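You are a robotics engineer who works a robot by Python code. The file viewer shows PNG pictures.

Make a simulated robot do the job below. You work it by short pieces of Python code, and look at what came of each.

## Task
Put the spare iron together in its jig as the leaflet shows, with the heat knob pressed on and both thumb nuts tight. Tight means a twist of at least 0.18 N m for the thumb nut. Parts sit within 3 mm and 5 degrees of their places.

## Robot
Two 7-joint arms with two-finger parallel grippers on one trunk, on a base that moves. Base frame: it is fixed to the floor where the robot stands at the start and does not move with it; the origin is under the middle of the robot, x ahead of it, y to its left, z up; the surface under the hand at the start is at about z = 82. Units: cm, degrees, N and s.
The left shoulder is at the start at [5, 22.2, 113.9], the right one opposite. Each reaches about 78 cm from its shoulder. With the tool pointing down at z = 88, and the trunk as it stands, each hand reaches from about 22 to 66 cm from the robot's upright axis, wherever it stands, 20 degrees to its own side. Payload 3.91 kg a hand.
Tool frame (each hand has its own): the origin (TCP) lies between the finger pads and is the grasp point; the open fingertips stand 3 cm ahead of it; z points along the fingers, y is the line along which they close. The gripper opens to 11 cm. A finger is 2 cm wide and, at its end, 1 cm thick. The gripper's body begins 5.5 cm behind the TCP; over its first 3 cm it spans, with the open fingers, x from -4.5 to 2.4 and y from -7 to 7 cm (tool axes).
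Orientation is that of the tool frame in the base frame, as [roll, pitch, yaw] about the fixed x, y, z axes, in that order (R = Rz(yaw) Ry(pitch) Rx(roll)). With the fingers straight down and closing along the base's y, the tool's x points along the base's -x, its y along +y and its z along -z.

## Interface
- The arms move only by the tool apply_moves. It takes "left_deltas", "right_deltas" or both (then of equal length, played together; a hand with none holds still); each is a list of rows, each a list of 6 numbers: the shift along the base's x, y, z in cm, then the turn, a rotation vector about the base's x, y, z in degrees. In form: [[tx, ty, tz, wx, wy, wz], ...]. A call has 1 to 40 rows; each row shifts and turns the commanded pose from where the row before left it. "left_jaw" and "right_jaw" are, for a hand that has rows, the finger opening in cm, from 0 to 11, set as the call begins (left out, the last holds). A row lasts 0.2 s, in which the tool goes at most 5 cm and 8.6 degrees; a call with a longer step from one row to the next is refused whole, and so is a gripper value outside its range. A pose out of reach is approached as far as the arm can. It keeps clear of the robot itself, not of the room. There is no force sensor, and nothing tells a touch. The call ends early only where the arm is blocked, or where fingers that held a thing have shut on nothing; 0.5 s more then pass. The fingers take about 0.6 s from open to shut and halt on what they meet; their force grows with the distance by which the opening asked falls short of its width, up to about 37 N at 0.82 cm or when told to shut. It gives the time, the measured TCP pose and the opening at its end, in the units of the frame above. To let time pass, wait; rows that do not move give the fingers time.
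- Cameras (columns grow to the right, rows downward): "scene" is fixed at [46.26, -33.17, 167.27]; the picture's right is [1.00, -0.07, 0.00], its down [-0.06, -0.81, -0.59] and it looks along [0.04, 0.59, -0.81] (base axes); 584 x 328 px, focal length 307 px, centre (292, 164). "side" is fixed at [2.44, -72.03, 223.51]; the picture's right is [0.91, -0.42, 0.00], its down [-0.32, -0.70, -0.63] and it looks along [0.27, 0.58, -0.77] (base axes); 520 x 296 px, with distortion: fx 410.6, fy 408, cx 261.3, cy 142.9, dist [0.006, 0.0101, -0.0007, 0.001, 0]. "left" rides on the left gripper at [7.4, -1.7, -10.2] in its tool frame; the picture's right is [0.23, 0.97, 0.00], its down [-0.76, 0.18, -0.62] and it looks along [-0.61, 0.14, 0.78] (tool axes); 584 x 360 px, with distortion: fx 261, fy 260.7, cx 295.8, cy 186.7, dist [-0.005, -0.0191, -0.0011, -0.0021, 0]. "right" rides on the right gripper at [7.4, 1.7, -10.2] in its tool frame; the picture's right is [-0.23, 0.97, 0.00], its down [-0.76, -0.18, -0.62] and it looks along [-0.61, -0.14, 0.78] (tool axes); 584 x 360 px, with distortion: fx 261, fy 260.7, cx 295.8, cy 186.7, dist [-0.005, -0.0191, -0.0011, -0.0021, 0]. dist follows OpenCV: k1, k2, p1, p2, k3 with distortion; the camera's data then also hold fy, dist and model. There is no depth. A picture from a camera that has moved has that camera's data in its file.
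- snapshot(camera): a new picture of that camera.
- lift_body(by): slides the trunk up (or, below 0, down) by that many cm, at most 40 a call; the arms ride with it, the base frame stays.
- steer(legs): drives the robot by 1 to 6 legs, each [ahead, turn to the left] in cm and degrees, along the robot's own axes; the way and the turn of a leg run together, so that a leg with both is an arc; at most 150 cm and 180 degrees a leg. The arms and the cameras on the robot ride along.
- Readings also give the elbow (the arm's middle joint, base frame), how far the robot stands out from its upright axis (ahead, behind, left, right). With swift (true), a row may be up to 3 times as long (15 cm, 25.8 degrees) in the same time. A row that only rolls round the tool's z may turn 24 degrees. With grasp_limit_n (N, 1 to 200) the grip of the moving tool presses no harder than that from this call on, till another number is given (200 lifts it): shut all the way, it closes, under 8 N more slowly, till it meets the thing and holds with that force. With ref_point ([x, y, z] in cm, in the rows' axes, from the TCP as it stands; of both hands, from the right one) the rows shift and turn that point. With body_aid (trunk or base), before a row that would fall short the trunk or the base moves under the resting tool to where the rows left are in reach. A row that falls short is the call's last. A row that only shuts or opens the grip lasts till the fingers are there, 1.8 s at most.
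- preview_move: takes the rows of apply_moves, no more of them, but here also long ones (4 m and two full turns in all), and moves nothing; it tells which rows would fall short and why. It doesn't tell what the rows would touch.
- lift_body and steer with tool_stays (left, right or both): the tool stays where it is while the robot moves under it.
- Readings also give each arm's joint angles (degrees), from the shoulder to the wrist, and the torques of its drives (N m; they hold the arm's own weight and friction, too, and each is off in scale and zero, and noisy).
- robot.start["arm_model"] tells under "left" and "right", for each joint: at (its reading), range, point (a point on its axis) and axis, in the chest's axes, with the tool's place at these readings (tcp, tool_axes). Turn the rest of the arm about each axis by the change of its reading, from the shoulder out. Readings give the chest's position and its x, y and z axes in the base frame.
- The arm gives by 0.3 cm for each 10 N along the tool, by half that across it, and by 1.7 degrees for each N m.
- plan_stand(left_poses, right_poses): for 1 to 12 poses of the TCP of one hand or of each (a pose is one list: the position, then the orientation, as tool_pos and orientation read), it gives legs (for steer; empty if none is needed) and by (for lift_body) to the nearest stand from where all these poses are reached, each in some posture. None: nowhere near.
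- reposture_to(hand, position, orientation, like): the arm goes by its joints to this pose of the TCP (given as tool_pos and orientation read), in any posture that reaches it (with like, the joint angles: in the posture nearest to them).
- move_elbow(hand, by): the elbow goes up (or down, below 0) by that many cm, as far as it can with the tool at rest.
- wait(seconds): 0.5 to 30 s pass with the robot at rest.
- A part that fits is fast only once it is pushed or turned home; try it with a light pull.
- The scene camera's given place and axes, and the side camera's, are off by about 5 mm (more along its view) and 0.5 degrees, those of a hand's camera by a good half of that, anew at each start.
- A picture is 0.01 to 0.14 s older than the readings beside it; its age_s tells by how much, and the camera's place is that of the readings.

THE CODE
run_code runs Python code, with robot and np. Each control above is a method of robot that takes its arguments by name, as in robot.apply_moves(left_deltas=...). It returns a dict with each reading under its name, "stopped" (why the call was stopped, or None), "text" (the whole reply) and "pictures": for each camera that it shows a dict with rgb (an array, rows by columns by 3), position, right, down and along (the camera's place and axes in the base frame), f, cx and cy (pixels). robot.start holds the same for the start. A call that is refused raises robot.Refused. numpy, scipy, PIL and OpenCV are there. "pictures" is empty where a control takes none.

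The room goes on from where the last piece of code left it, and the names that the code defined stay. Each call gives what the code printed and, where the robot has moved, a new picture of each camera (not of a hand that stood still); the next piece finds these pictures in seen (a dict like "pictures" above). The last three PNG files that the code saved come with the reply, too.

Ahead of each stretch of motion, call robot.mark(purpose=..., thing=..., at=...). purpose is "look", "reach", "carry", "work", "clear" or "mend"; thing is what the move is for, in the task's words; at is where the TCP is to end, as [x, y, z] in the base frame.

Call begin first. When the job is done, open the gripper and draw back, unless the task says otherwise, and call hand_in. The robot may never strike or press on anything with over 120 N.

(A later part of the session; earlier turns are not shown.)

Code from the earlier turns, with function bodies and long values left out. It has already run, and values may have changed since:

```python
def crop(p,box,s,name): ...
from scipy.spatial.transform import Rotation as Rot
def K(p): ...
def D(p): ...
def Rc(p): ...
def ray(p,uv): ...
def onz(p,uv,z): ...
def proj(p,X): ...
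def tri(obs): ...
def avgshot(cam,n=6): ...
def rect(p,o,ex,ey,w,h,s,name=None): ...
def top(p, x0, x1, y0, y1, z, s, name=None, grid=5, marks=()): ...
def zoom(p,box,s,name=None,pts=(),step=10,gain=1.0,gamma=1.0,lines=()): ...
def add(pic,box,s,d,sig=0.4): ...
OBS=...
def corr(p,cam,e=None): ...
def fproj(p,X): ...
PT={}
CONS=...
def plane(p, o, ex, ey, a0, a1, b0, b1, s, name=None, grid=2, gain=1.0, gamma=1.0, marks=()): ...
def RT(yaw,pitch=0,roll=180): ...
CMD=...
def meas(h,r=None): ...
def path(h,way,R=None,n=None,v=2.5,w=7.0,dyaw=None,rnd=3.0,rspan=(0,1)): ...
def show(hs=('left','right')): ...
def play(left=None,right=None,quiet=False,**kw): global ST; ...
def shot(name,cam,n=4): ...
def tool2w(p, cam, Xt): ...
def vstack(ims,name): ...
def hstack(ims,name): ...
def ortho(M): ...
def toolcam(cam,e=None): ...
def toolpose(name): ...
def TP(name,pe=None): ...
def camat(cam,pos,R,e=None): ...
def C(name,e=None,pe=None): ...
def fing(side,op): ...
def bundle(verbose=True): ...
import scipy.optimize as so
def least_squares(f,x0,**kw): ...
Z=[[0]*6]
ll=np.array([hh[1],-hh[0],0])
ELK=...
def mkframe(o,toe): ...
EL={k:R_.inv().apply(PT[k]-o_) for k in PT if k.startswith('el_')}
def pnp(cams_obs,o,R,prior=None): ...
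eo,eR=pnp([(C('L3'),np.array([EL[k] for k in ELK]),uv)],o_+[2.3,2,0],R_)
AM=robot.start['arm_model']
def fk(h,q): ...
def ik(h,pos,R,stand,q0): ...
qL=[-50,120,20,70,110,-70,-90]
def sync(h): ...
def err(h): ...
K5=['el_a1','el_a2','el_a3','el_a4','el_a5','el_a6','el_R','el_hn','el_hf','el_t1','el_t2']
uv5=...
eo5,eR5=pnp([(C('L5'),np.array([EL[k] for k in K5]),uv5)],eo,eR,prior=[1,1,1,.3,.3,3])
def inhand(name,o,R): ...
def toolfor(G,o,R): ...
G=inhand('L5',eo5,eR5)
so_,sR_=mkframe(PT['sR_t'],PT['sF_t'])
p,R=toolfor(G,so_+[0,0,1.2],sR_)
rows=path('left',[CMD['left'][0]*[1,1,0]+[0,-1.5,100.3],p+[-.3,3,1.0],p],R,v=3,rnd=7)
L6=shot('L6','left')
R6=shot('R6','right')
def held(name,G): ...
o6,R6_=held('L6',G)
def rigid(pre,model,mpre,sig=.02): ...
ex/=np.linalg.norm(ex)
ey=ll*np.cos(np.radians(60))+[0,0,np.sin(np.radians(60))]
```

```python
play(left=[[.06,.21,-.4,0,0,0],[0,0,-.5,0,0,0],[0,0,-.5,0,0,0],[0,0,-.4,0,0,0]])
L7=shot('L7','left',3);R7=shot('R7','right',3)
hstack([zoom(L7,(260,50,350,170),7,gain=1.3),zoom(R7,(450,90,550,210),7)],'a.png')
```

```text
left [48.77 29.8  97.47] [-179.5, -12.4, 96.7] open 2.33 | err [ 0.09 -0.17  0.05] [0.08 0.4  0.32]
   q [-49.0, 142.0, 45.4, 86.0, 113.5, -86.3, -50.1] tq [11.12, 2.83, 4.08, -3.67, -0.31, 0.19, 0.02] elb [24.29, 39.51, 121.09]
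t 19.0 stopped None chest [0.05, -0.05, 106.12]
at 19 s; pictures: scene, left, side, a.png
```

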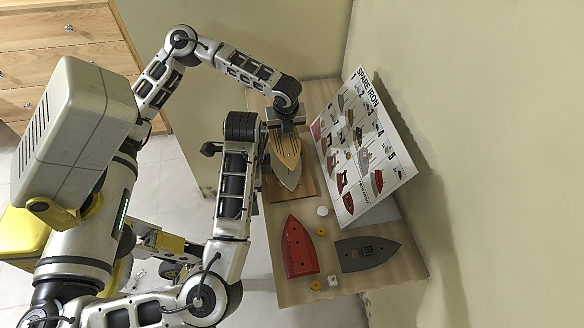

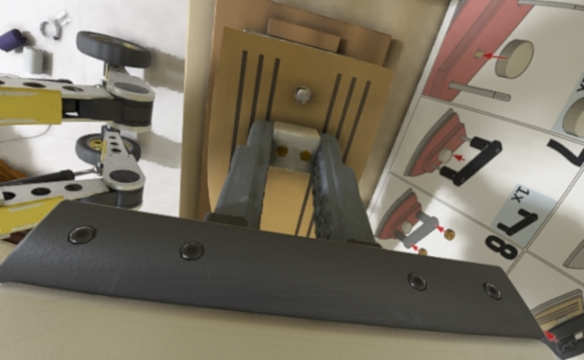

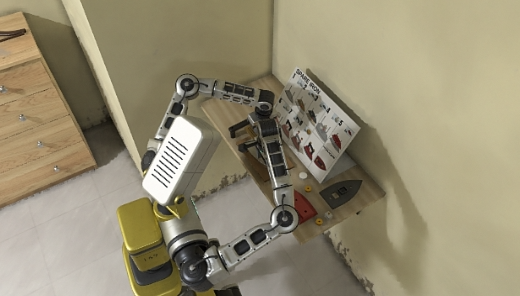

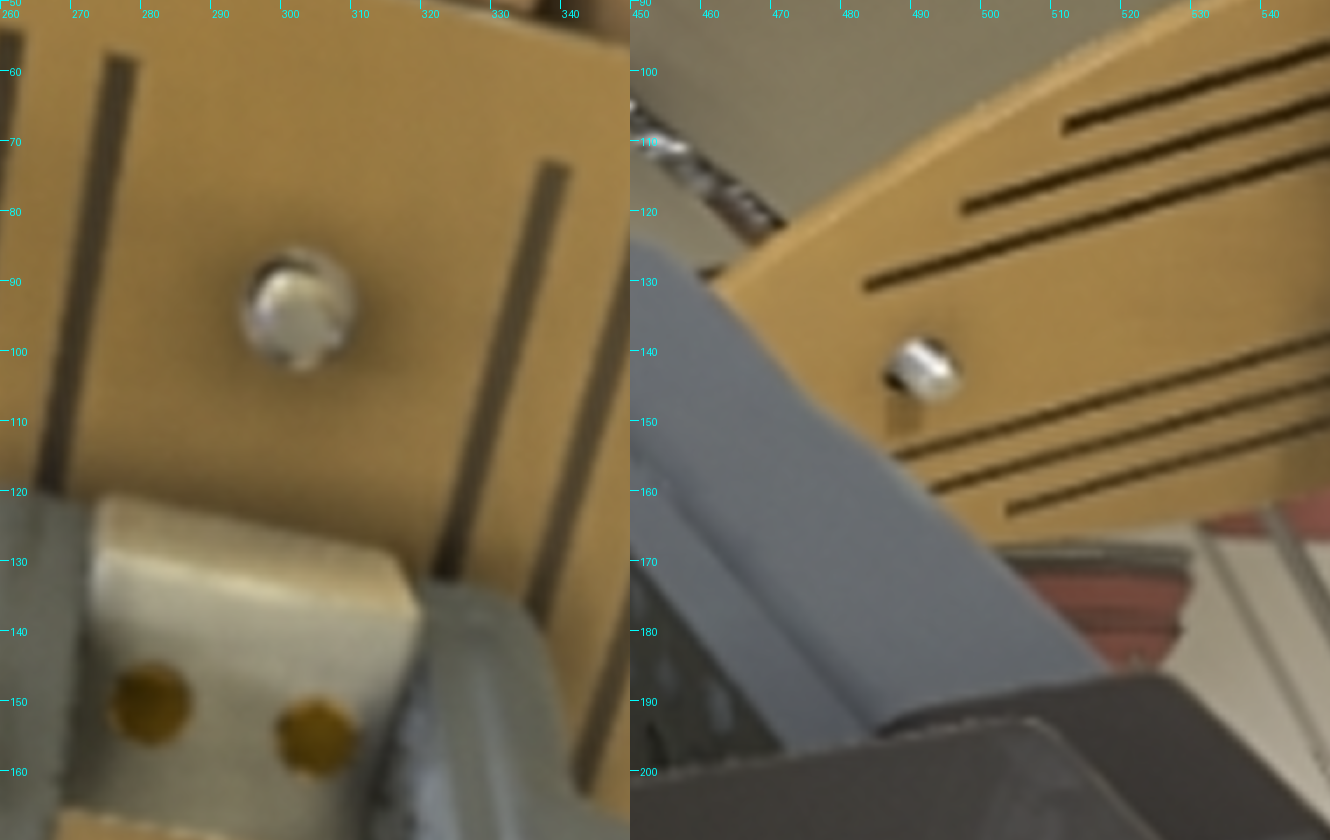

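```python
rows=path('left',[CMD['left'][0]+[0,0,-9.95]],v=1.4)
print(robot.preview_move(left_deltas=rows.tolist())['text'])
play(left=rows)
L8=shot('L8','left',3);R8=shot('R8','right',3)
zoom(L8,(170,0,440,250),4,'a.png',pts=uv5);zoom(R8,(370,0,584,170),6,'b.png')
```

```text
every row is in reach
left [48.68 29.84 87.72] [-179.6, -12.6, 96.7] open 2.33 | err [ 0.   -0.13  0.25] [0.29 0.33 0.29]
   q [-58.4, 142.2, 41.7, 89.6, 107.8, -74.3, -44.9] tq [9.69, 2.61, 3.0, -3.47, -0.18, 0.38, -0.04] elb [26.63, 39.62, 117.51]
t 21.6 stopped None chest [0.02, -0.09, 106.12]
at 22 s; pictures: scene, left, side, a.png, b.png
```

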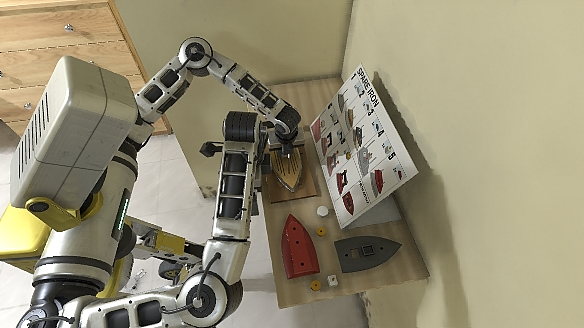

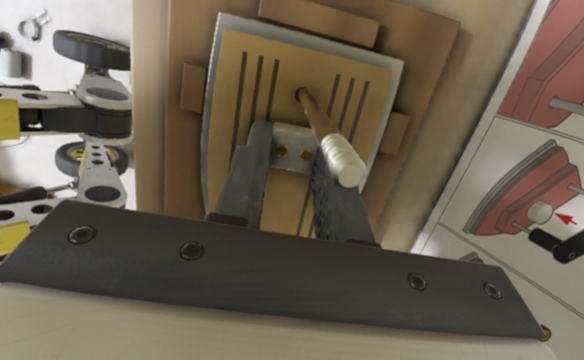

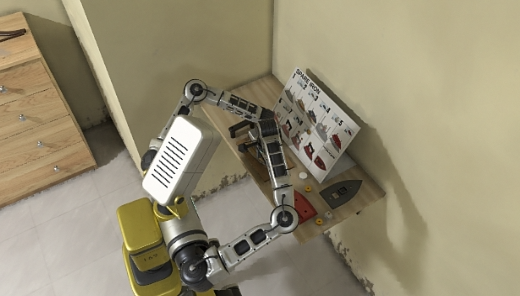

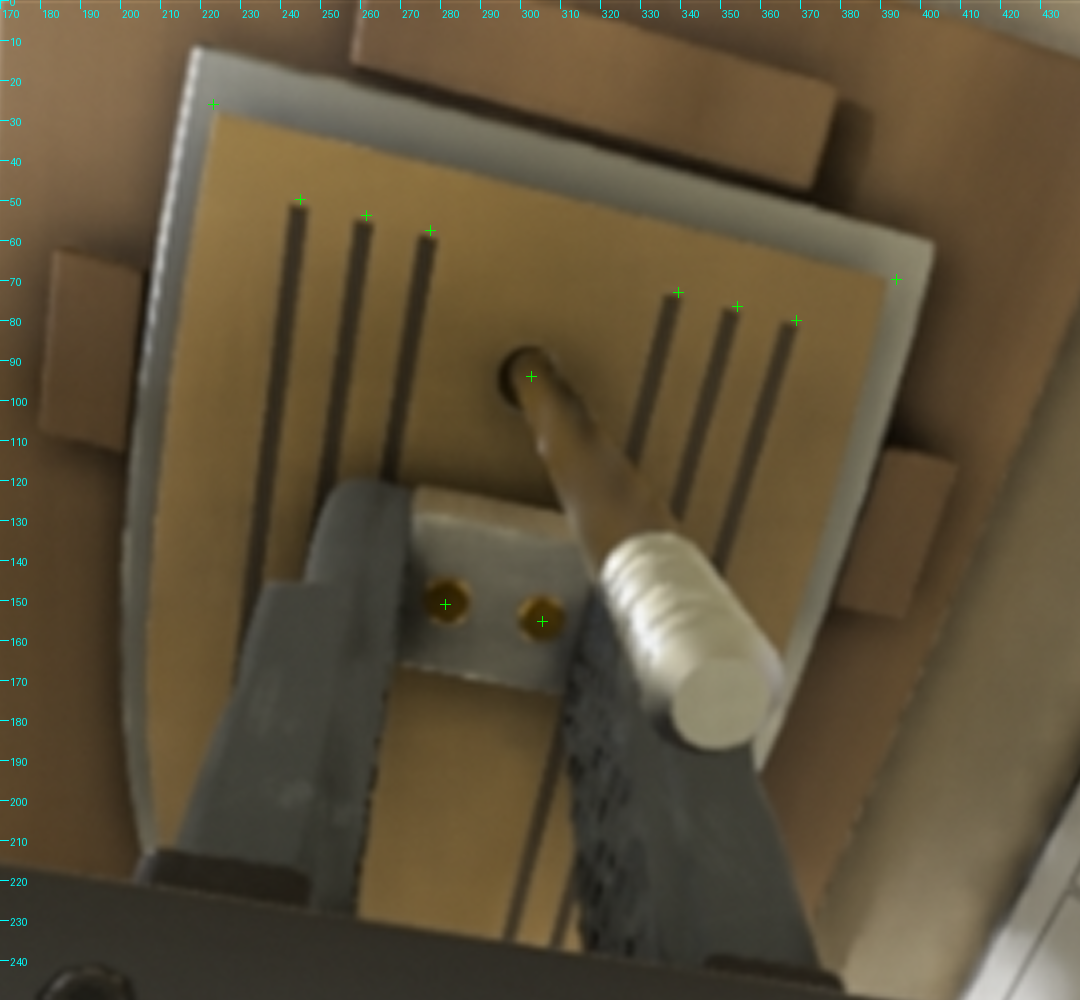

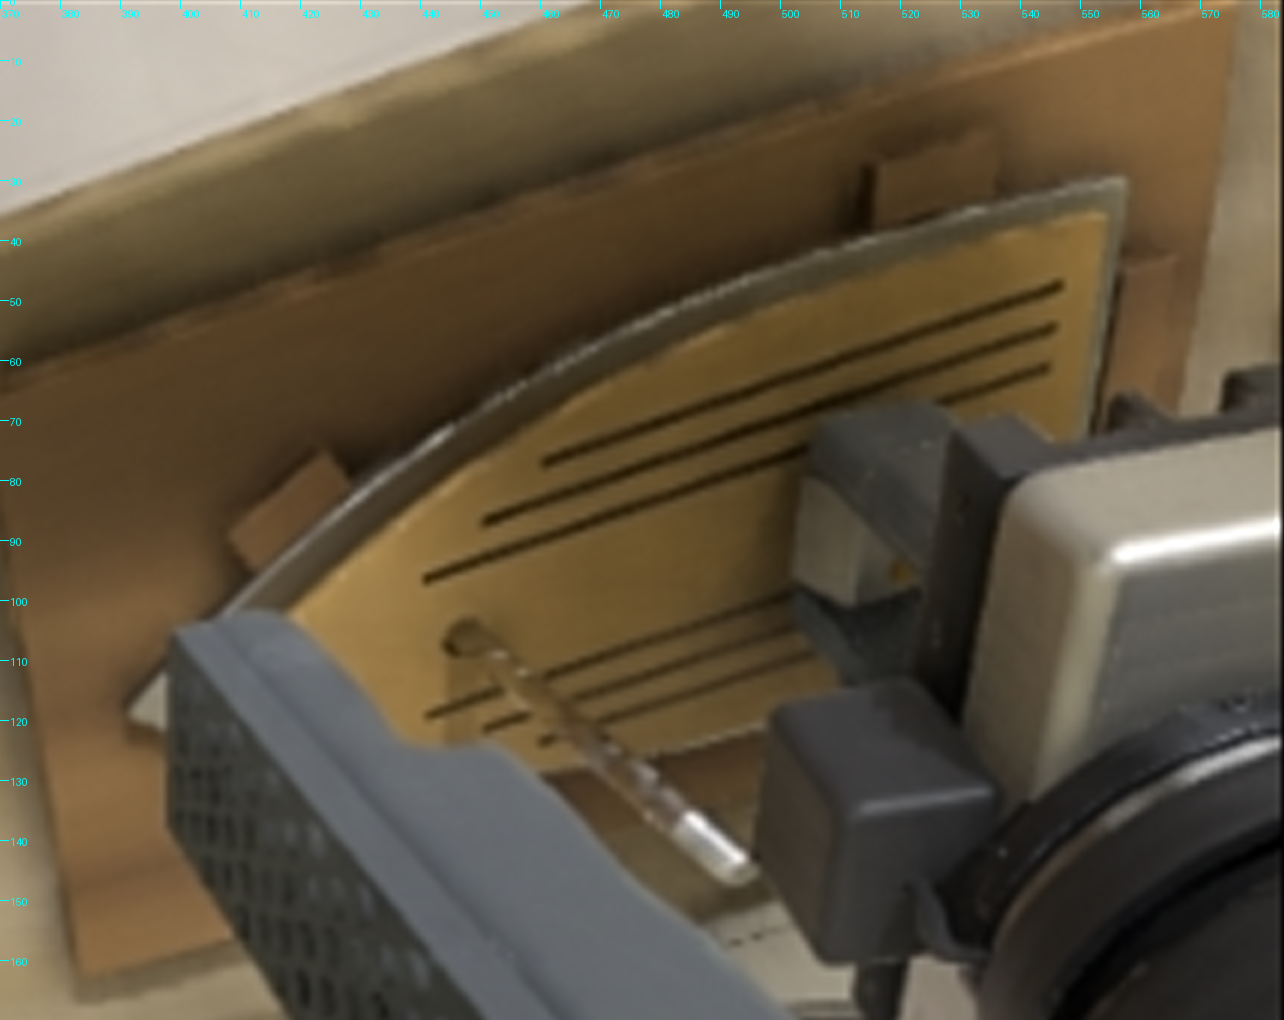

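```python
add('L8',(170,0),4,dict(sole_hn=(193,46,.7),sole_hf=(936,243,.7),sR_top=(717,704,.7)))
PT['sR_top']=PT['sR_t']+[0,0,.1]
CONS.append(lambda d:(d['sR_top']-d['sR_t']-[0,0,.1])/[.02,.02,.15])
bundle(['s'])
print('stud',np.linalg.norm(PT['sR_t']-PT['sF_t']),mkframe(PT['sR_t'],PT['sF_t'])[1].as_euler('xyz',degrees=True))
def margin(h,p,stand):
    x,y,hd,z=stand; c,s_=np.cos(np.radians(hd)),np.sin(np.radians(hd)); d=np.array(p,float)+[0,0,19]-[x,y,z]
    sg=1 if h=='left' else -1
    W=np.array([c*d[0]+s_*d[1]-5,sg*(-s_*d[0]+c*d[1])-22.22,d[2]]); L=np.linalg.norm(W); a,b=29.8,28.9
    if L>a+b-.3: return -50-L,0
    t=(a*a-b*b+L*L)/(2*L); r=np.sqrt(a*a-t*t); u=W/L; e1=np.cross([0,0,1],u);e1/=np.linalg.norm(e1);e2=np.cross(u,e1)
    ph=np.radians(np.arange(-30,70,3)); E=t*u+r*(np.cos(ph)[:,None]*e1+np.sin(ph)[:,None]*e2)
    j2=np.degrees(np.arcsin(E[:,1]/a))+3; j1=np.degrees(np.arctan2(E[:,0],-E[:,2]))
    j4=180-np.degrees(np.arccos((a*a+b*b-L*L)/(2*a*b)))+7; j6=90+np.degrees(np.arcsin((W-E)[:,2]/b))
    m=np.minimum(115-j6,min(144-j4,j4-15))
    m=np.minimum(m,np.minimum(j2-33,j1-114) if h=='left' else j2+23)
    i=m.argmax(); F=W-E[i]; return m[i],hd+np.degrees(np.arctan2(sg*F[1],F[0]))
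need=[('right',[70.3,-4.3,85.3]),('right',[49,26.5,101]),('right',[49,26.5,87.5]),('right',[58.7,-11.9,86]),('right',[50.4,-2,86]),('right',[54,-12.7,85]),('right',[48.2,33,98]),('left',[46,42.7,88.5]),('left',[48.8,28.3,102]),('left',[48.8,28.3,94])]
res=[]
for x in range(6,24,2):
  for y in range(-6,16,2):
    for hd in range(-10,36,3):
      for z in(106,):
        m=[margin(h,p,(x,y,hd,z))[0] for h,p in need]; res.append((min(m),min(m[:6]+m[7:]),min(m[:7]),(x,y,hd,z),np.round(m)))
for k in range(3):
    res.sort(key=lambda r:-r[k]);print(k)
    for r in res[:6]:print('  ',r[3],r[4])
```

```text
L0 rms 0.22 [ 0.03  0.01  0.02 -0.   -0.02 -0.02] []
R0 rms 0.21 [-0.01  0.04 -0.01 -0.    0.01  0.02] []
sc rms 0.25  []
sd rms 0.50  []
L1 rms 0.06 [-0.01 -0.01  0.   -0.    0.    0.  ] []
L6 rms 0.17 [ 0.02 -0.03  0.01  0.01  0.    0.01] []
R6 rms 0.11 [-0.01 -0.   -0.01 -0.01  0.    0.  ] []
L8 rms 0.07 [-0.02 -0.   -0.02 -0.01 -0.    0.  ] []
tool obs rms 0.41
left [ 0.19  0.02  0.63 -0.21 -0.11  0.05] [0.03 0.08 0.11 0.12 0.08 0.06]
right [-0.11  0.17  0.23 -0.02  0.12 -0.17] [0.03 0.08 0.12 0.13 0.1  0.06]
scene [ 0.02  0.34 -0.56 -0.35  0.18  0.01] [0.36 0.37 0.31 0.2  0.2  0.17]
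side [ 0.1   0.08 -0.56 -0.12  0.   -0.06] [0.45 0.46 0.55 0.15 0.15 0.16]
sF_b [49.48 22.64 83.77] [0.07 0.05 0.15]
sF_t [49.48 22.64 94.7 ] [0.07 0.06 0.15]
sR_b [48.26 33.01 83.77] [0.06 0.05 0.15]
sR_t [48.25 33.01 94.7 ] [0.05 0.05 0.15]
sR_top [48.25 33.01 94.95] [0.05 0.06 0.16]
sole_hf [52.76 36.31 83.75] [0.06 0.06 0.15]
sole_hn [43.14 35.14 83.75] [0.05 0.05 0.15]
sole_toe [50.25 15.81 83.76] [0.06 0.06 0.15]
stud 10.449520633978096 [  0.           0.         -83.25556345]
0
   (18, 10, 11, 106) [53. 19. 19. 22.  7. 12.  6. 16.  6.  5.]
   (18, 12, 8, 106) [54. 19. 19. 25.  8. 14.  6. 13.  6.  5.]
   (18, 8, 14, 106) [51. 18. 19. 20.  6.  9.  5. 21.  6.  5.]
   (18, 14, 5, 106) [53. 20. 20. 28. 10. 17.  7.  9.  6.  5.]
   (20, 14, 5, 106) [53. 20. 19. 23.  6. 13.  7.  5.  7.  6.]
   (18, 6, 17, 106) [49. 18. 19. 17.  6.  7.  5. 20.  5.  4.]
1
   (18, 10, 5, 106) [50. 12. 12. 27. 12. 17. -1. 12. 13. 11.]
   (18, 8, 8, 106) [51. 12. 12. 25. 11. 14. -2. 16. 13. 11.]
   (18, 6, 11, 106) [52. 11. 11. 22. 11. 12. -3. 20. 12. 11.]
   (16, 12, 2, 106) [47. 13. 13. 35. 18. 24. -1. 12. 12. 10.]
   (16, 10, 5, 106) [48. 12. 13. 32. 17. 21. -2. 16. 11. 10.]
   (18, 4, 14, 106) [53. 10. 11. 20. 10. 10. -5. 25. 11. 10.]
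2
   (6, 14, 20, 106) [ 47.  33.  38.  46.  24.  34.  26.  -5. -26. -24.]
   (6, 10, 23, 106) [ 51.  31.  36.  42.  23.  30.  22.  -5. -24. -22.]
   (6, 12, 20, 106) [ 47.  31.  35.  45.  24.  33.  22.  -3. -23. -21.]
   (6, 12, 23, 106) [ 51.  34.  38.  42.  22.  31.  26.  -6. -27. -25.]
   (6, 14, 17, 106) [ 43.  31.  35.  48.  26.  36.  22.  -1. -21. -19.]
   (8, 14, 17, 106) [ 51.  32.  35.  43.  22.  31.  22.   1. -19. -17.]
at 22 s; pictures: none, as the robot has not moved
```

```python
def ik(h,pos,R,stand,q0):
    x,y,hd,z=stand; Rb=Rot.from_euler('z',hd,degrees=True)
    p=Rb.inv().apply(np.array(pos)-[x,y,z]); M=(Rb.inv()*R).as_matrix(); rg=np.array(AM[h]['range'])
    def f(q):
        a,B,_=fk(h,q); mg=np.minimum(q-rg[:,0],rg[:,1]-q)
        return np.r_[(a-p)*10,np.degrees(Rot.from_matrix(B@M.T).as_rotvec())*3,.05*np.maximum(0,25-mg)**1.3,(q-q0)[[0,2,4]]*.003]
    s=so.least_squares(f,np.array(q0,float),max_nfev=80,bounds=(rg[:,0]-20,rg[:,1]+20)); q=s.x
    return q,np.linalg.norm(s.fun[:3])/10,np.minimum(q-rg[:,0],rg[:,1]-q).min(),Rb.apply(fk(h,q)[2][3])+[x,y,z]
qR=[90,30,-88,95,88,-92,0]
for stand in[(16,5,17,106),(16,8,15,106),(15,11,12,106),(15,10,18,106),(16,12,14,106)]:
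    print(stand)
    for nm,p,R,j in[('handle',[46.5,42.8,88.5],RT(189.4,-18),0),('h over',[48.8,28.6,103],RT(276.6,-18),130),('h down',[48.8,28.6,94],RT(276.6,-18),130)]:
        q,e,m,el=ik('left',p,R,stand,qL[:6]+[j]);print('  L',nm,q.round(),round(e,2),round(m),el.round())
    for nm,p,R,j in[('plate',[70.3,-4.3,85.3],RT(6.6),-130),('over',[49,26.5,100],RT(-83.4),0),('down',[49,26.5,87.5],RT(-83.4),0),('thermo',[58.7,-11.9,86],RT(-83),0),('cover',[50.4,-1.2,86],RT(97.6),160),('nutR',[48.3,33,98],RT(-83),0),('nutB',[54,-12.7,85],RT(-83),0)]:
        q,e,m,el=ik('right',p,R,stand,qR[:6]+[j]);print('  R',nm,q.round(),round(e,2),round(m),el.round())
```

```text
(16, 5, 17, 106)
  L handle [-54. 137.  40.  99. 123. -81.  28.] 0.01 10 [ 27.  52. 118.]
  L h over [-47. 135.  66. 108. 133. -76. 135.] 0.0 12 [ 25.  51. 121.]
  L h down [-51. 136.  54. 115. 127. -61. 133.] 0.01 11 [ 26.  52. 119.]
  R plate [  88.   47.  -90.   90.   88.  -89. -127.] 0.0 26 [ 54. -28. 105.]
  R over [113.  -6. -92.  77. 114. -91.   2.] 0.0 17 [ 52.  -2. 118.]
  R down [ 91.  -5. -90.  83.  91. -90.   8.] 0.0 18 [ 54.  -2. 106.]
  R thermo [ 88.  72. -90. 123.  88. -89. -29.] 0.0 21 [ 46. -38. 106.]
  R cover [ 75.  51. -77. 133.  85. -98. 181.] 0.03 -9 [ 53. -30. 101.]
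  R nutR [109. -20. -92.  57. 110. -93.  -3.] 0.01 3 [ 48.   4. 115.]
  R nutB [ 86.  77. -90. 133.  86. -88. -24.] 0.01 11 [ 44. -40. 105.]
(16, 8, 15, 106)
  L handle [-53. 136.  41. 103. 123. -80.  34.] 0.01 11 [ 28.  55. 118.]
  L h over [-48. 136.  68. 111. 132. -74. 141.] 0.0 11 [ 27.  54. 121.]
  L h down [-51. 137.  56. 118. 125. -59. 140.] 0.01 10 [ 28.  54. 120.]
  R plate [  87.   49.  -90.   89.   88.  -89. -131.] 0.0 26 [ 52. -27. 105.]
  R over [114.  -2. -92.  83. 114. -91.   3.] 0.0 21 [ 52.  -2. 118.]
  R down [ 91.  -1. -90.  89.  91. -90.   8.] 0.0 22 [ 55.  -2. 106.]
  R thermo [ 88.  74. -90. 121.  89. -89. -34.] 0.0 23 [ 44. -37. 106.]
  R cover [ 77.  55. -78. 135.  85. -96. 176.] 0.02 -4 [ 50. -30. 102.]
  R nutR [110. -15. -91.  66. 110. -92.  -1.] 0.01 8 [ 50.   4. 115.]
  R nutB [ 86.  80. -90. 132.  87. -87. -30.] 0.0 12 [ 41. -38. 105.]
(15, 11, 12, 106)
  L handle [-53. 136.  42. 106. 124. -78.  40.] 0.01 11 [ 29.  57. 118.]
  L h over [-48. 137.  69. 112. 131. -73. 146.] 0.01 10 [ 29.  56. 121.]
  L h down [-52. 139.  57. 118. 123. -58. 146.] 0.01 8 [ 30.  56. 120.]
  R plate [  88.   47.  -89.   84.   88.  -89. -137.] 0.0 26 [ 50. -25. 105.]
  R over [114.   0. -92.  86. 114. -90.   1.] 0.0 23 [ 51.  -2. 118.]
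  R down [ 91.   1. -90.  92.  91. -90.   6.] 0.0 24 [ 53.  -2. 106.]
  R thermo [ 88.  73. -90. 116.  89. -89. -41.] 0.0 26 [ 41. -35. 106.]
  R cover [ 80.  58. -81. 132.  86. -94. 168.] 0.01 4 [ 46. -30. 103.]
  R nutR [110. -13. -91.  71. 110. -91.  -2.] 0.01 10 [ 49.   4. 116.]
  R nutB [ 86.  80. -91. 127.  87. -87. -38.] 0.0 17 [ 38. -36. 106.]
(15, 10, 18, 106)
  L handle [-58. 143.  47.  99. 124. -80.  36.] 0.01 4 [ 28.  55. 118.]
  L h over [-51. 144.  71. 106. 133. -73. 141.] 0.01 3 [ 27.  54. 121.]
  L h down [-55. 145.  61. 113. 126. -59. 141.] 0.01 2 [ 28.  54. 120.]
  R plate [  87.   56.  -90.   91.   89.  -88. -133.] 0.0 27 [ 51. -26. 105.]
  R over [114.   6. -92.  90. 114. -90.   5.] 0.0 25 [ 53.  -2. 118.]
  R down [ 91.   6. -90.  95.  91. -90.  10.] 0.0 25 [ 55.  -2. 106.]
  R thermo [ 88.  81. -90. 121.  89. -89. -39.] 0.0 23 [ 42. -35. 106.]
  R cover [ 75.  64. -76. 137.  86. -95. 172.] 0.02 0 [ 48. -30. 103.]
  R nutR [110.  -7. -92.  75. 110. -91.   2.] 0.0 16 [ 51.   4. 116.]
  R nutB [ 86.  88. -90. 132.  87. -87. -36.] 0.0 12 [ 38. -37. 106.]
(16, 12, 14, 106)
  L handle [-54. 138.  44. 107. 124. -78.  41.] 0.01 9 [ 30.  58. 118.]
  L h over [-49. 140.  71. 112. 131. -72. 147.] 0.01 7 [ 29.  56. 121.]
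  L h down [-53. 142.  60. 119. 123. -57. 148.] 0.01 5 [ 31.  56. 120.]
  R plate [  87.   53.  -90.   90.   88.  -88. -136.] 0.0 27 [ 51. -25. 105.]
  R over [114.   5. -91.  92. 114. -90.   5.] 0.0 25 [ 53.  -2. 118.]
  R down [ 91.   5. -90.  97.  91. -90.  10.] 0.0 25 [ 55.  -2. 106.]
  R thermo [ 88.  79. -90. 120.  89. -89. -42.] 0.0 24 [ 41. -34. 106.]
  R cover [ 77.  64. -79. 137.  86. -94. 169.] 0.02 3 [ 47. -30. 103.]
  R nutR [110.  -8. -91.  78. 110. -91.   3.] 0.0 15 [ 51.   4. 116.]
  R nutB [ 86.  86. -90. 130.  87. -87. -39.] 0.0 14 [ 37. -36. 106.]
at 22 s; pictures: none, as the robot has not moved
```

```python
top(C('L1'),-60,60,-20,80,2,8,'a.png',grid=10)
top(C('L8'),-60,60,-50,70,2,8,'b.png',grid=10)
top(C('sc6'),-60,70,-50,80,2,8,'c.png',grid=10)
```

```text
at 22 s; pictures: a.png, b.png, c.png
```

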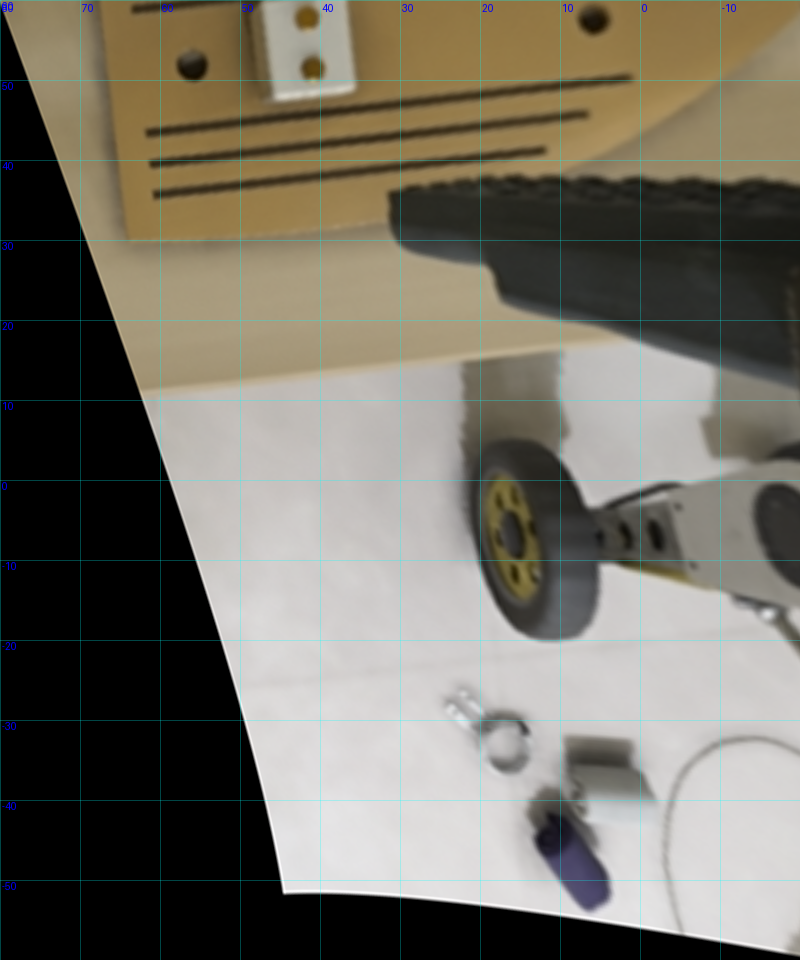

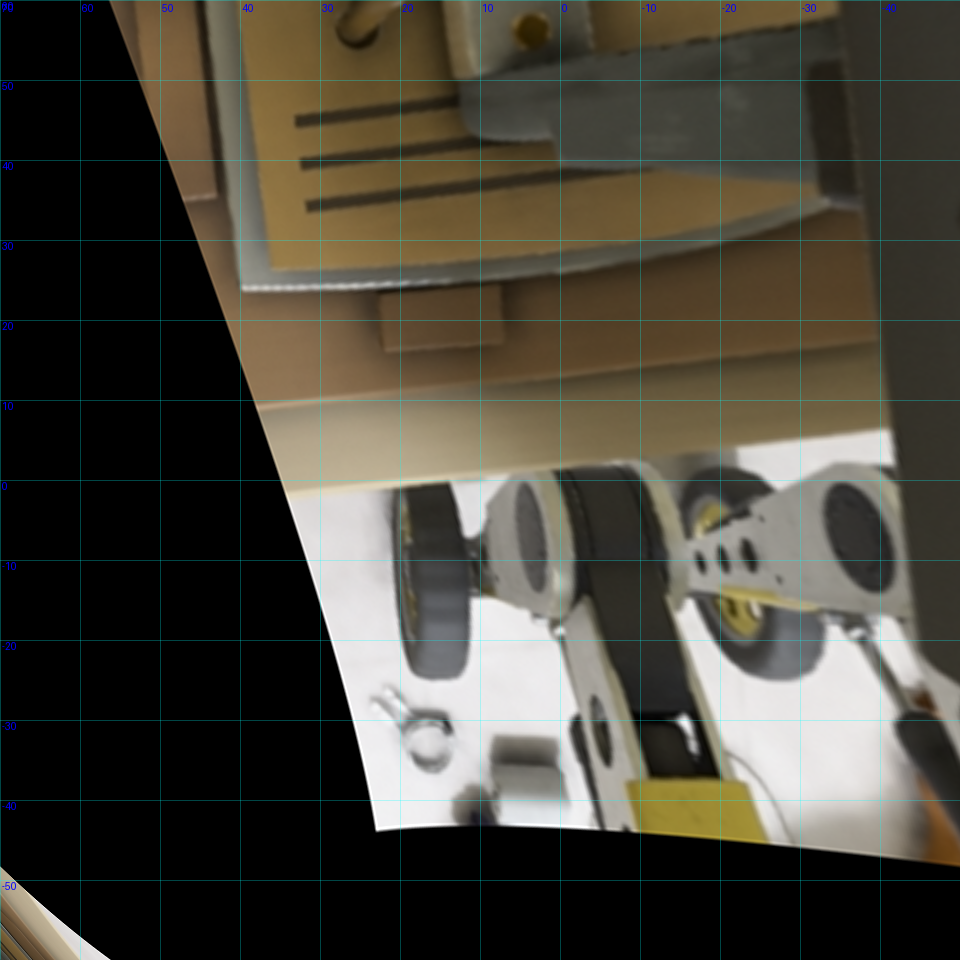

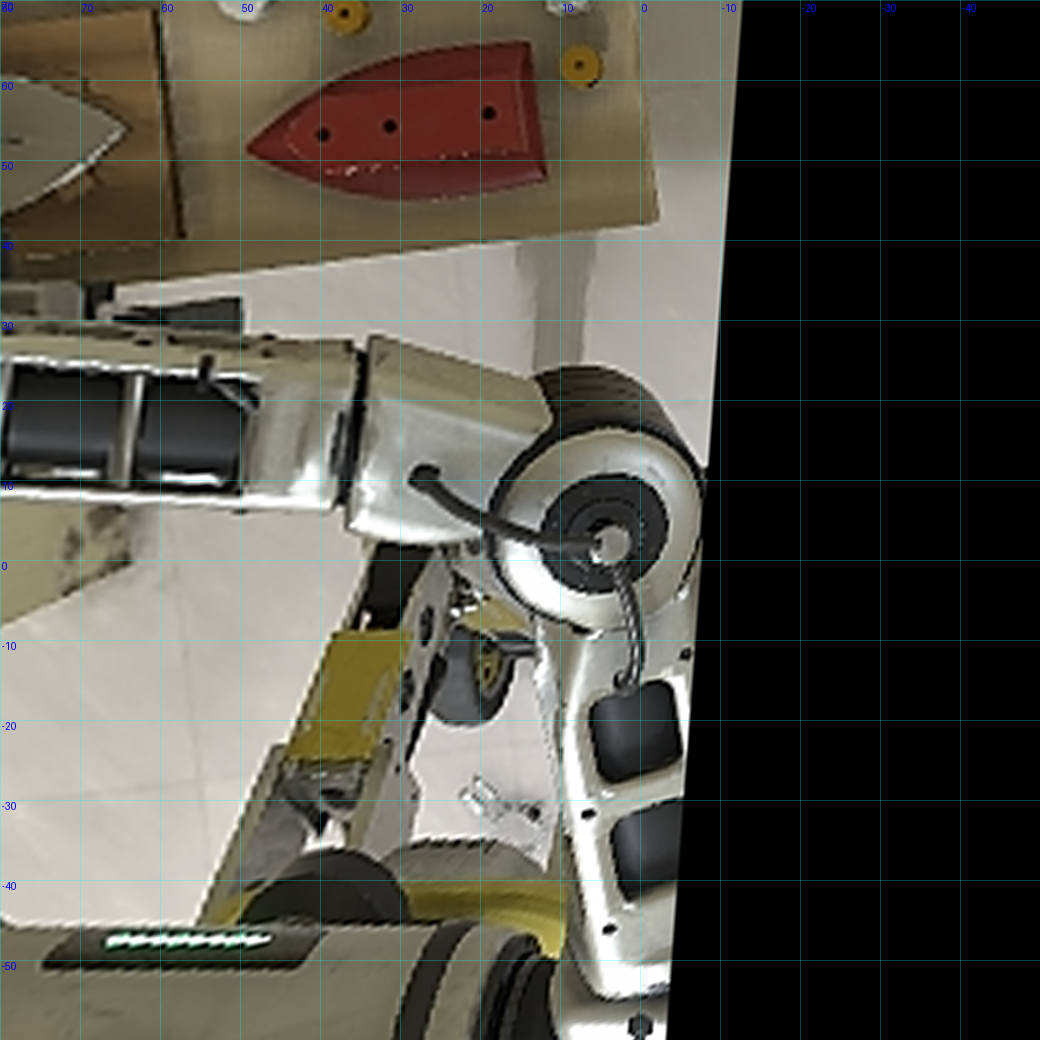

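```python
def emu(h,stand,seq):
    x,y,hd=stand[:3]; Rb=Rot.from_euler('z',-hd,degrees=True); p0,R0_=CMD[h]; rows=[];lab=[]
    y0=R0_.as_euler('xyz',degrees=True)[2]%360; pt0=R0_.as_euler('xyz',degrees=True)[1]
    for nm,p,yaw,pit in seq:
        p=Rb.apply(np.array(p,float)-[x,y,0]); yaw=yaw-hd; n=int(abs(yaw-y0)//100)+1
        for i in range(1,n+1):
            R=RT(y0+(yaw-y0)*i/n,pt0+(pit-pt0)*i/n); rows.append(np.r_[(p-p0)/n,np.degrees((R*R0_.inv()).as_rotvec())].tolist()); R0_=R; lab.append(nm)
        p0,y0,pt0=p,yaw,pit
    t=robot.preview_move(**{h+'_deltas':rows})['text']; print('  ',h,t[:170], '' if t.startswith('every') else list(enumerate(lab,1)))
for stand in[(16,7,17),(15,8,16),(14,8,18),(15,9,14)]:
    print(stand)
    emu('right',stand,[('pl_up',[70.3,-4.3,95],366.6,0),('pl',[70.3,-4.3,85.3],366.6,0),('mid',[55,-3,100],330,0),('over',[49,26.5,100],276.6,0),('down',[49,26.5,87.5],276.6,0),('over',[49,26.5,100],276.6,0),('cov_up',[50.6,-2.5,95],97.6,0),('cov',[50.6,-2.5,86],97.6,0),('cov_up',[50.6,-2.5,101],120,0),('over',[49,28,101],276.6,0),('down',[49,28,90],276.6,0),('nutR',[48.2,33,99],276.6,0),('nutR',[48.2,33,96.5],276.6,0)])
    emu('left',stand,[('up',[46.5,42.8,100],189.4,-18),('h',[46.5,42.8,88.5],189.4,-18),('up',[46.5,42.8,103],200,-18),('over',[48.8,28.6,103],276.6,-18),('down',[48.8,28.6,94],276.6,-18)])
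```

```text
(16, 7, 17)
   right every row is in reach 
   left left hand would fall short: row 5 (row 5: the arm would meet the other arm; short by 4.3 cm and 0.0 degrees; another posture of the arm reaches the last pose; with body_a [(1, 'up'), (2, 'h'), (3, 'up'), (4, 'over'), (5, 'down')]
(15, 8, 16)
   right every row is in reach 
   left left hand would fall short: row 5 (row 5: the arm would meet the other arm; short by 6.1 cm and 0.0 degrees; the last pose is in reach with the trunk moved by -10.0 cm; w [(1, 'up'), (2, 'h'), (3, 'up'), (4, 'over'), (5, 'down')]
(14, 8, 18)
   right every row is in reach 
   left left hand would fall short: row 4, 5 (row 4: the arm would meet the other arm; short by 0.8 cm and 4.0 degrees; the last pose is in reach with the trunk moved by 15.0 cm; [(1, 'up'), (2, 'h'), (3, 'up'), (4, 'over'), (5, 'down')]
(15, 9, 14)
   right every row is in reach 
   left left hand would fall short: row 5 (row 5: the arm would meet the other arm; short by 5.1 cm and 0.0 degrees; the last pose is in reach with the trunk moved by -5.0 cm; wi [(1, 'up'), (2, 'h'), (3, 'up'), (4, 'over'), (5, 'down')]
at 22 s; pictures: scene, side
```

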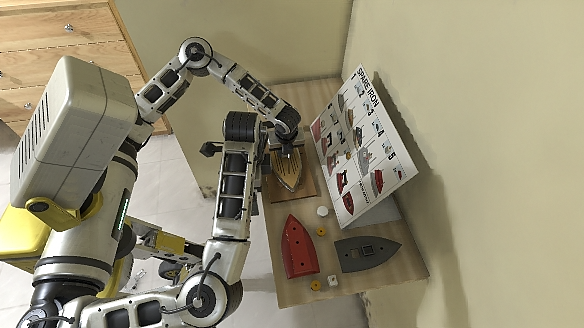

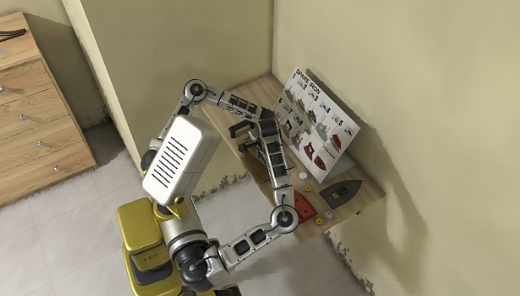

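```python
robot.mark(purpose='clear',thing='heating element',at=[38.2,29.3,106])
play(left=Z,left_jaw=5.0,quiet=True)
L9=shot('L9','left',3);R9=shot('R9','right',3)
n=26
rl=path('left',[CMD['left'][0]*[1,1,0]+[0,0,100.5],[38.2,29.3,106]],RT(172.4,-10),n=n,rspan=(.45,1),rnd=4,dyaw=76)
rr=path('right',[[48.7,-26.5,103]],RT(349.6),n=n,dyaw=169.7)
print(np.linalg.norm(rl[:,3:],axis=1).max(),np.linalg.norm(rr[:,3:],axis=1).max())
t=robot.preview_move(left_deltas=rl.tolist(),right_deltas=rr.tolist())['text'];print(t)
if t.startswith('every'): play(left=rl,right=rr,right_jaw=6.0)
hstack([zoom(L9,(190,0,420,220),3,pts=uv5),zoom(R9,(370,0,584,170),3.5)],'a.png')
```

```text
6.003555266063743 7.3782608695652625
every row is in reach
left [ 38.23  29.14 105.96] [-179.9, -10.3, 172.5] open 5.01 | err [ 0.03 -0.16 -0.04] [-0.06  0.31  0.12]
   q [-24.9, 136.2, 35.0, 97.5, 134.9, -95.4, 22.7] tq [7.73, 5.73, 3.66, -4.03, 0.09, 0.08, -0.02] elb [15.96, 41.9, 125.6]
right [ 48.79 -26.49 103.07] [-179.9, 0.1, -10.1] open 6.0 | err [0.09 0.01 0.07] [0.12 0.08 0.3 ]
   q [108.1, 45.4, -86.7, 81.9, 100.8, -107.6, -131.3] tq [10.61, -0.87, 5.41, -0.5, 0.0, 0.13, 0.08] elb [26.29, -42.04, 113.07]
t 27.7 stopped None chest [-0.02, -0.07, 105.93]
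at 28 s; pictures: scene, right, left, side, a.png
```

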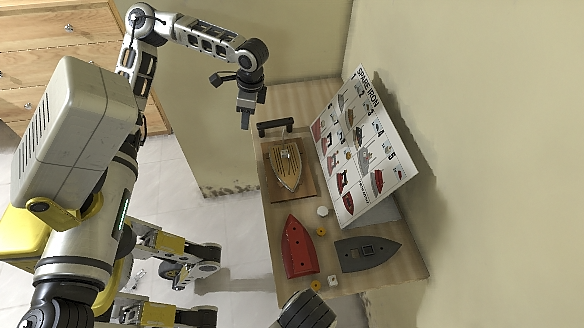

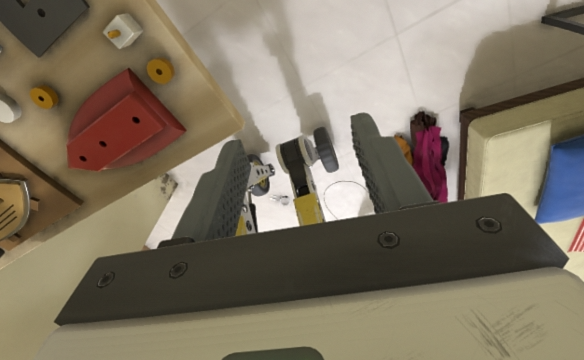

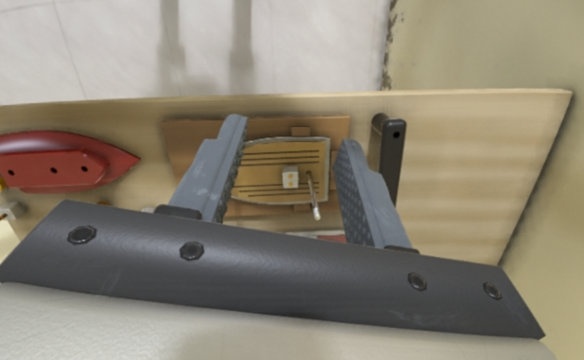

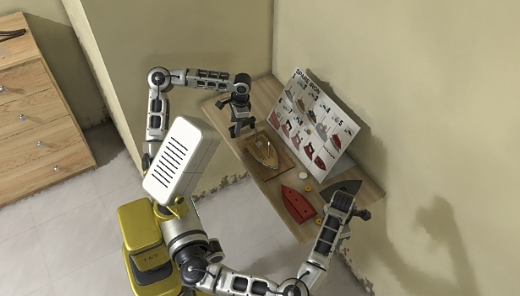

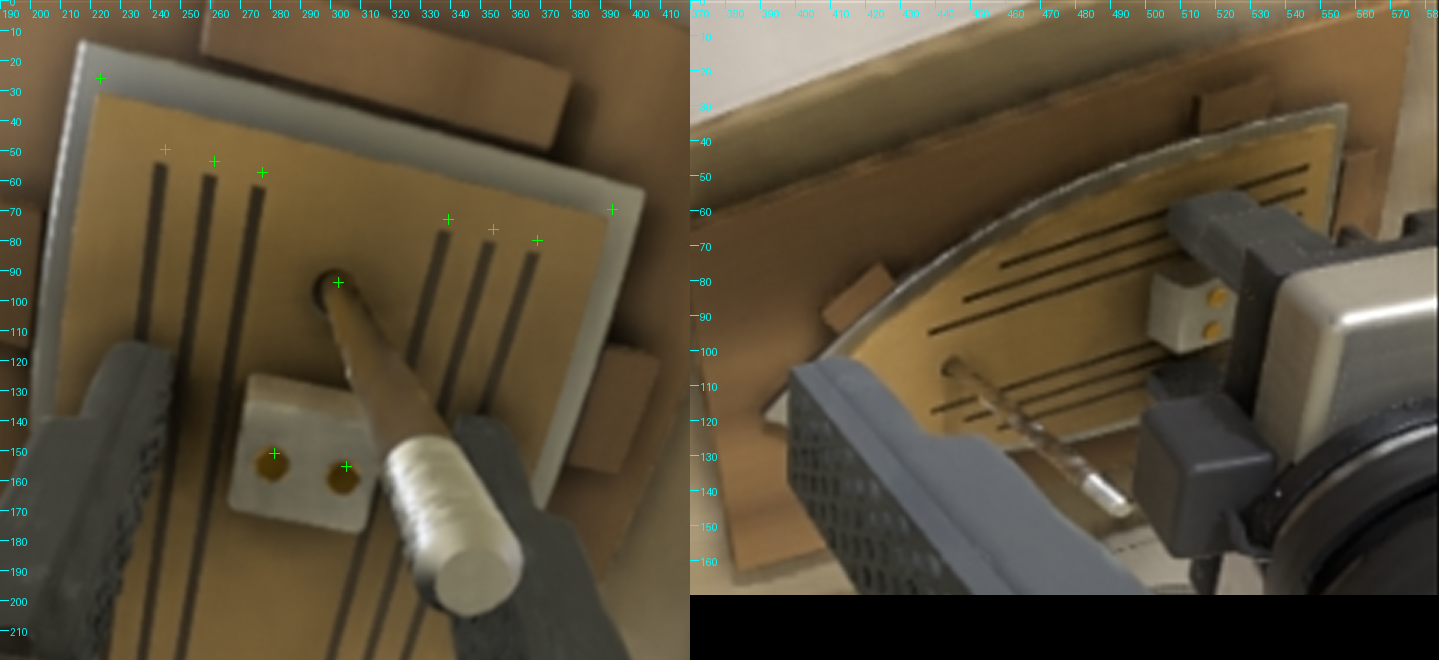

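```python
L10=shot('L10','left');R10=shot('R10','right');sc10=shot('sc10','scene')
def pp(name,pre):
    ks=[k for k in PT if any(k.startswith(a) for a in pre)]; return fproj(C(name),[PT[k] for k in ks])
zoom(R10,(0,0,250,215),6,'a.png',pts=pp('R10',['cov','pl','nut','knob','th','tab','jig','sole']))
zoom(R10,(90,0,190,95),12,'b.png')
zoom(L10,(0,100,290,240),5,'c.png',pts=pp('L10',['cov','pl','nut','knob','th','tab','jig','sole']))
```

```text
at 28 s; pictures: a.png, b.png, c.png
```

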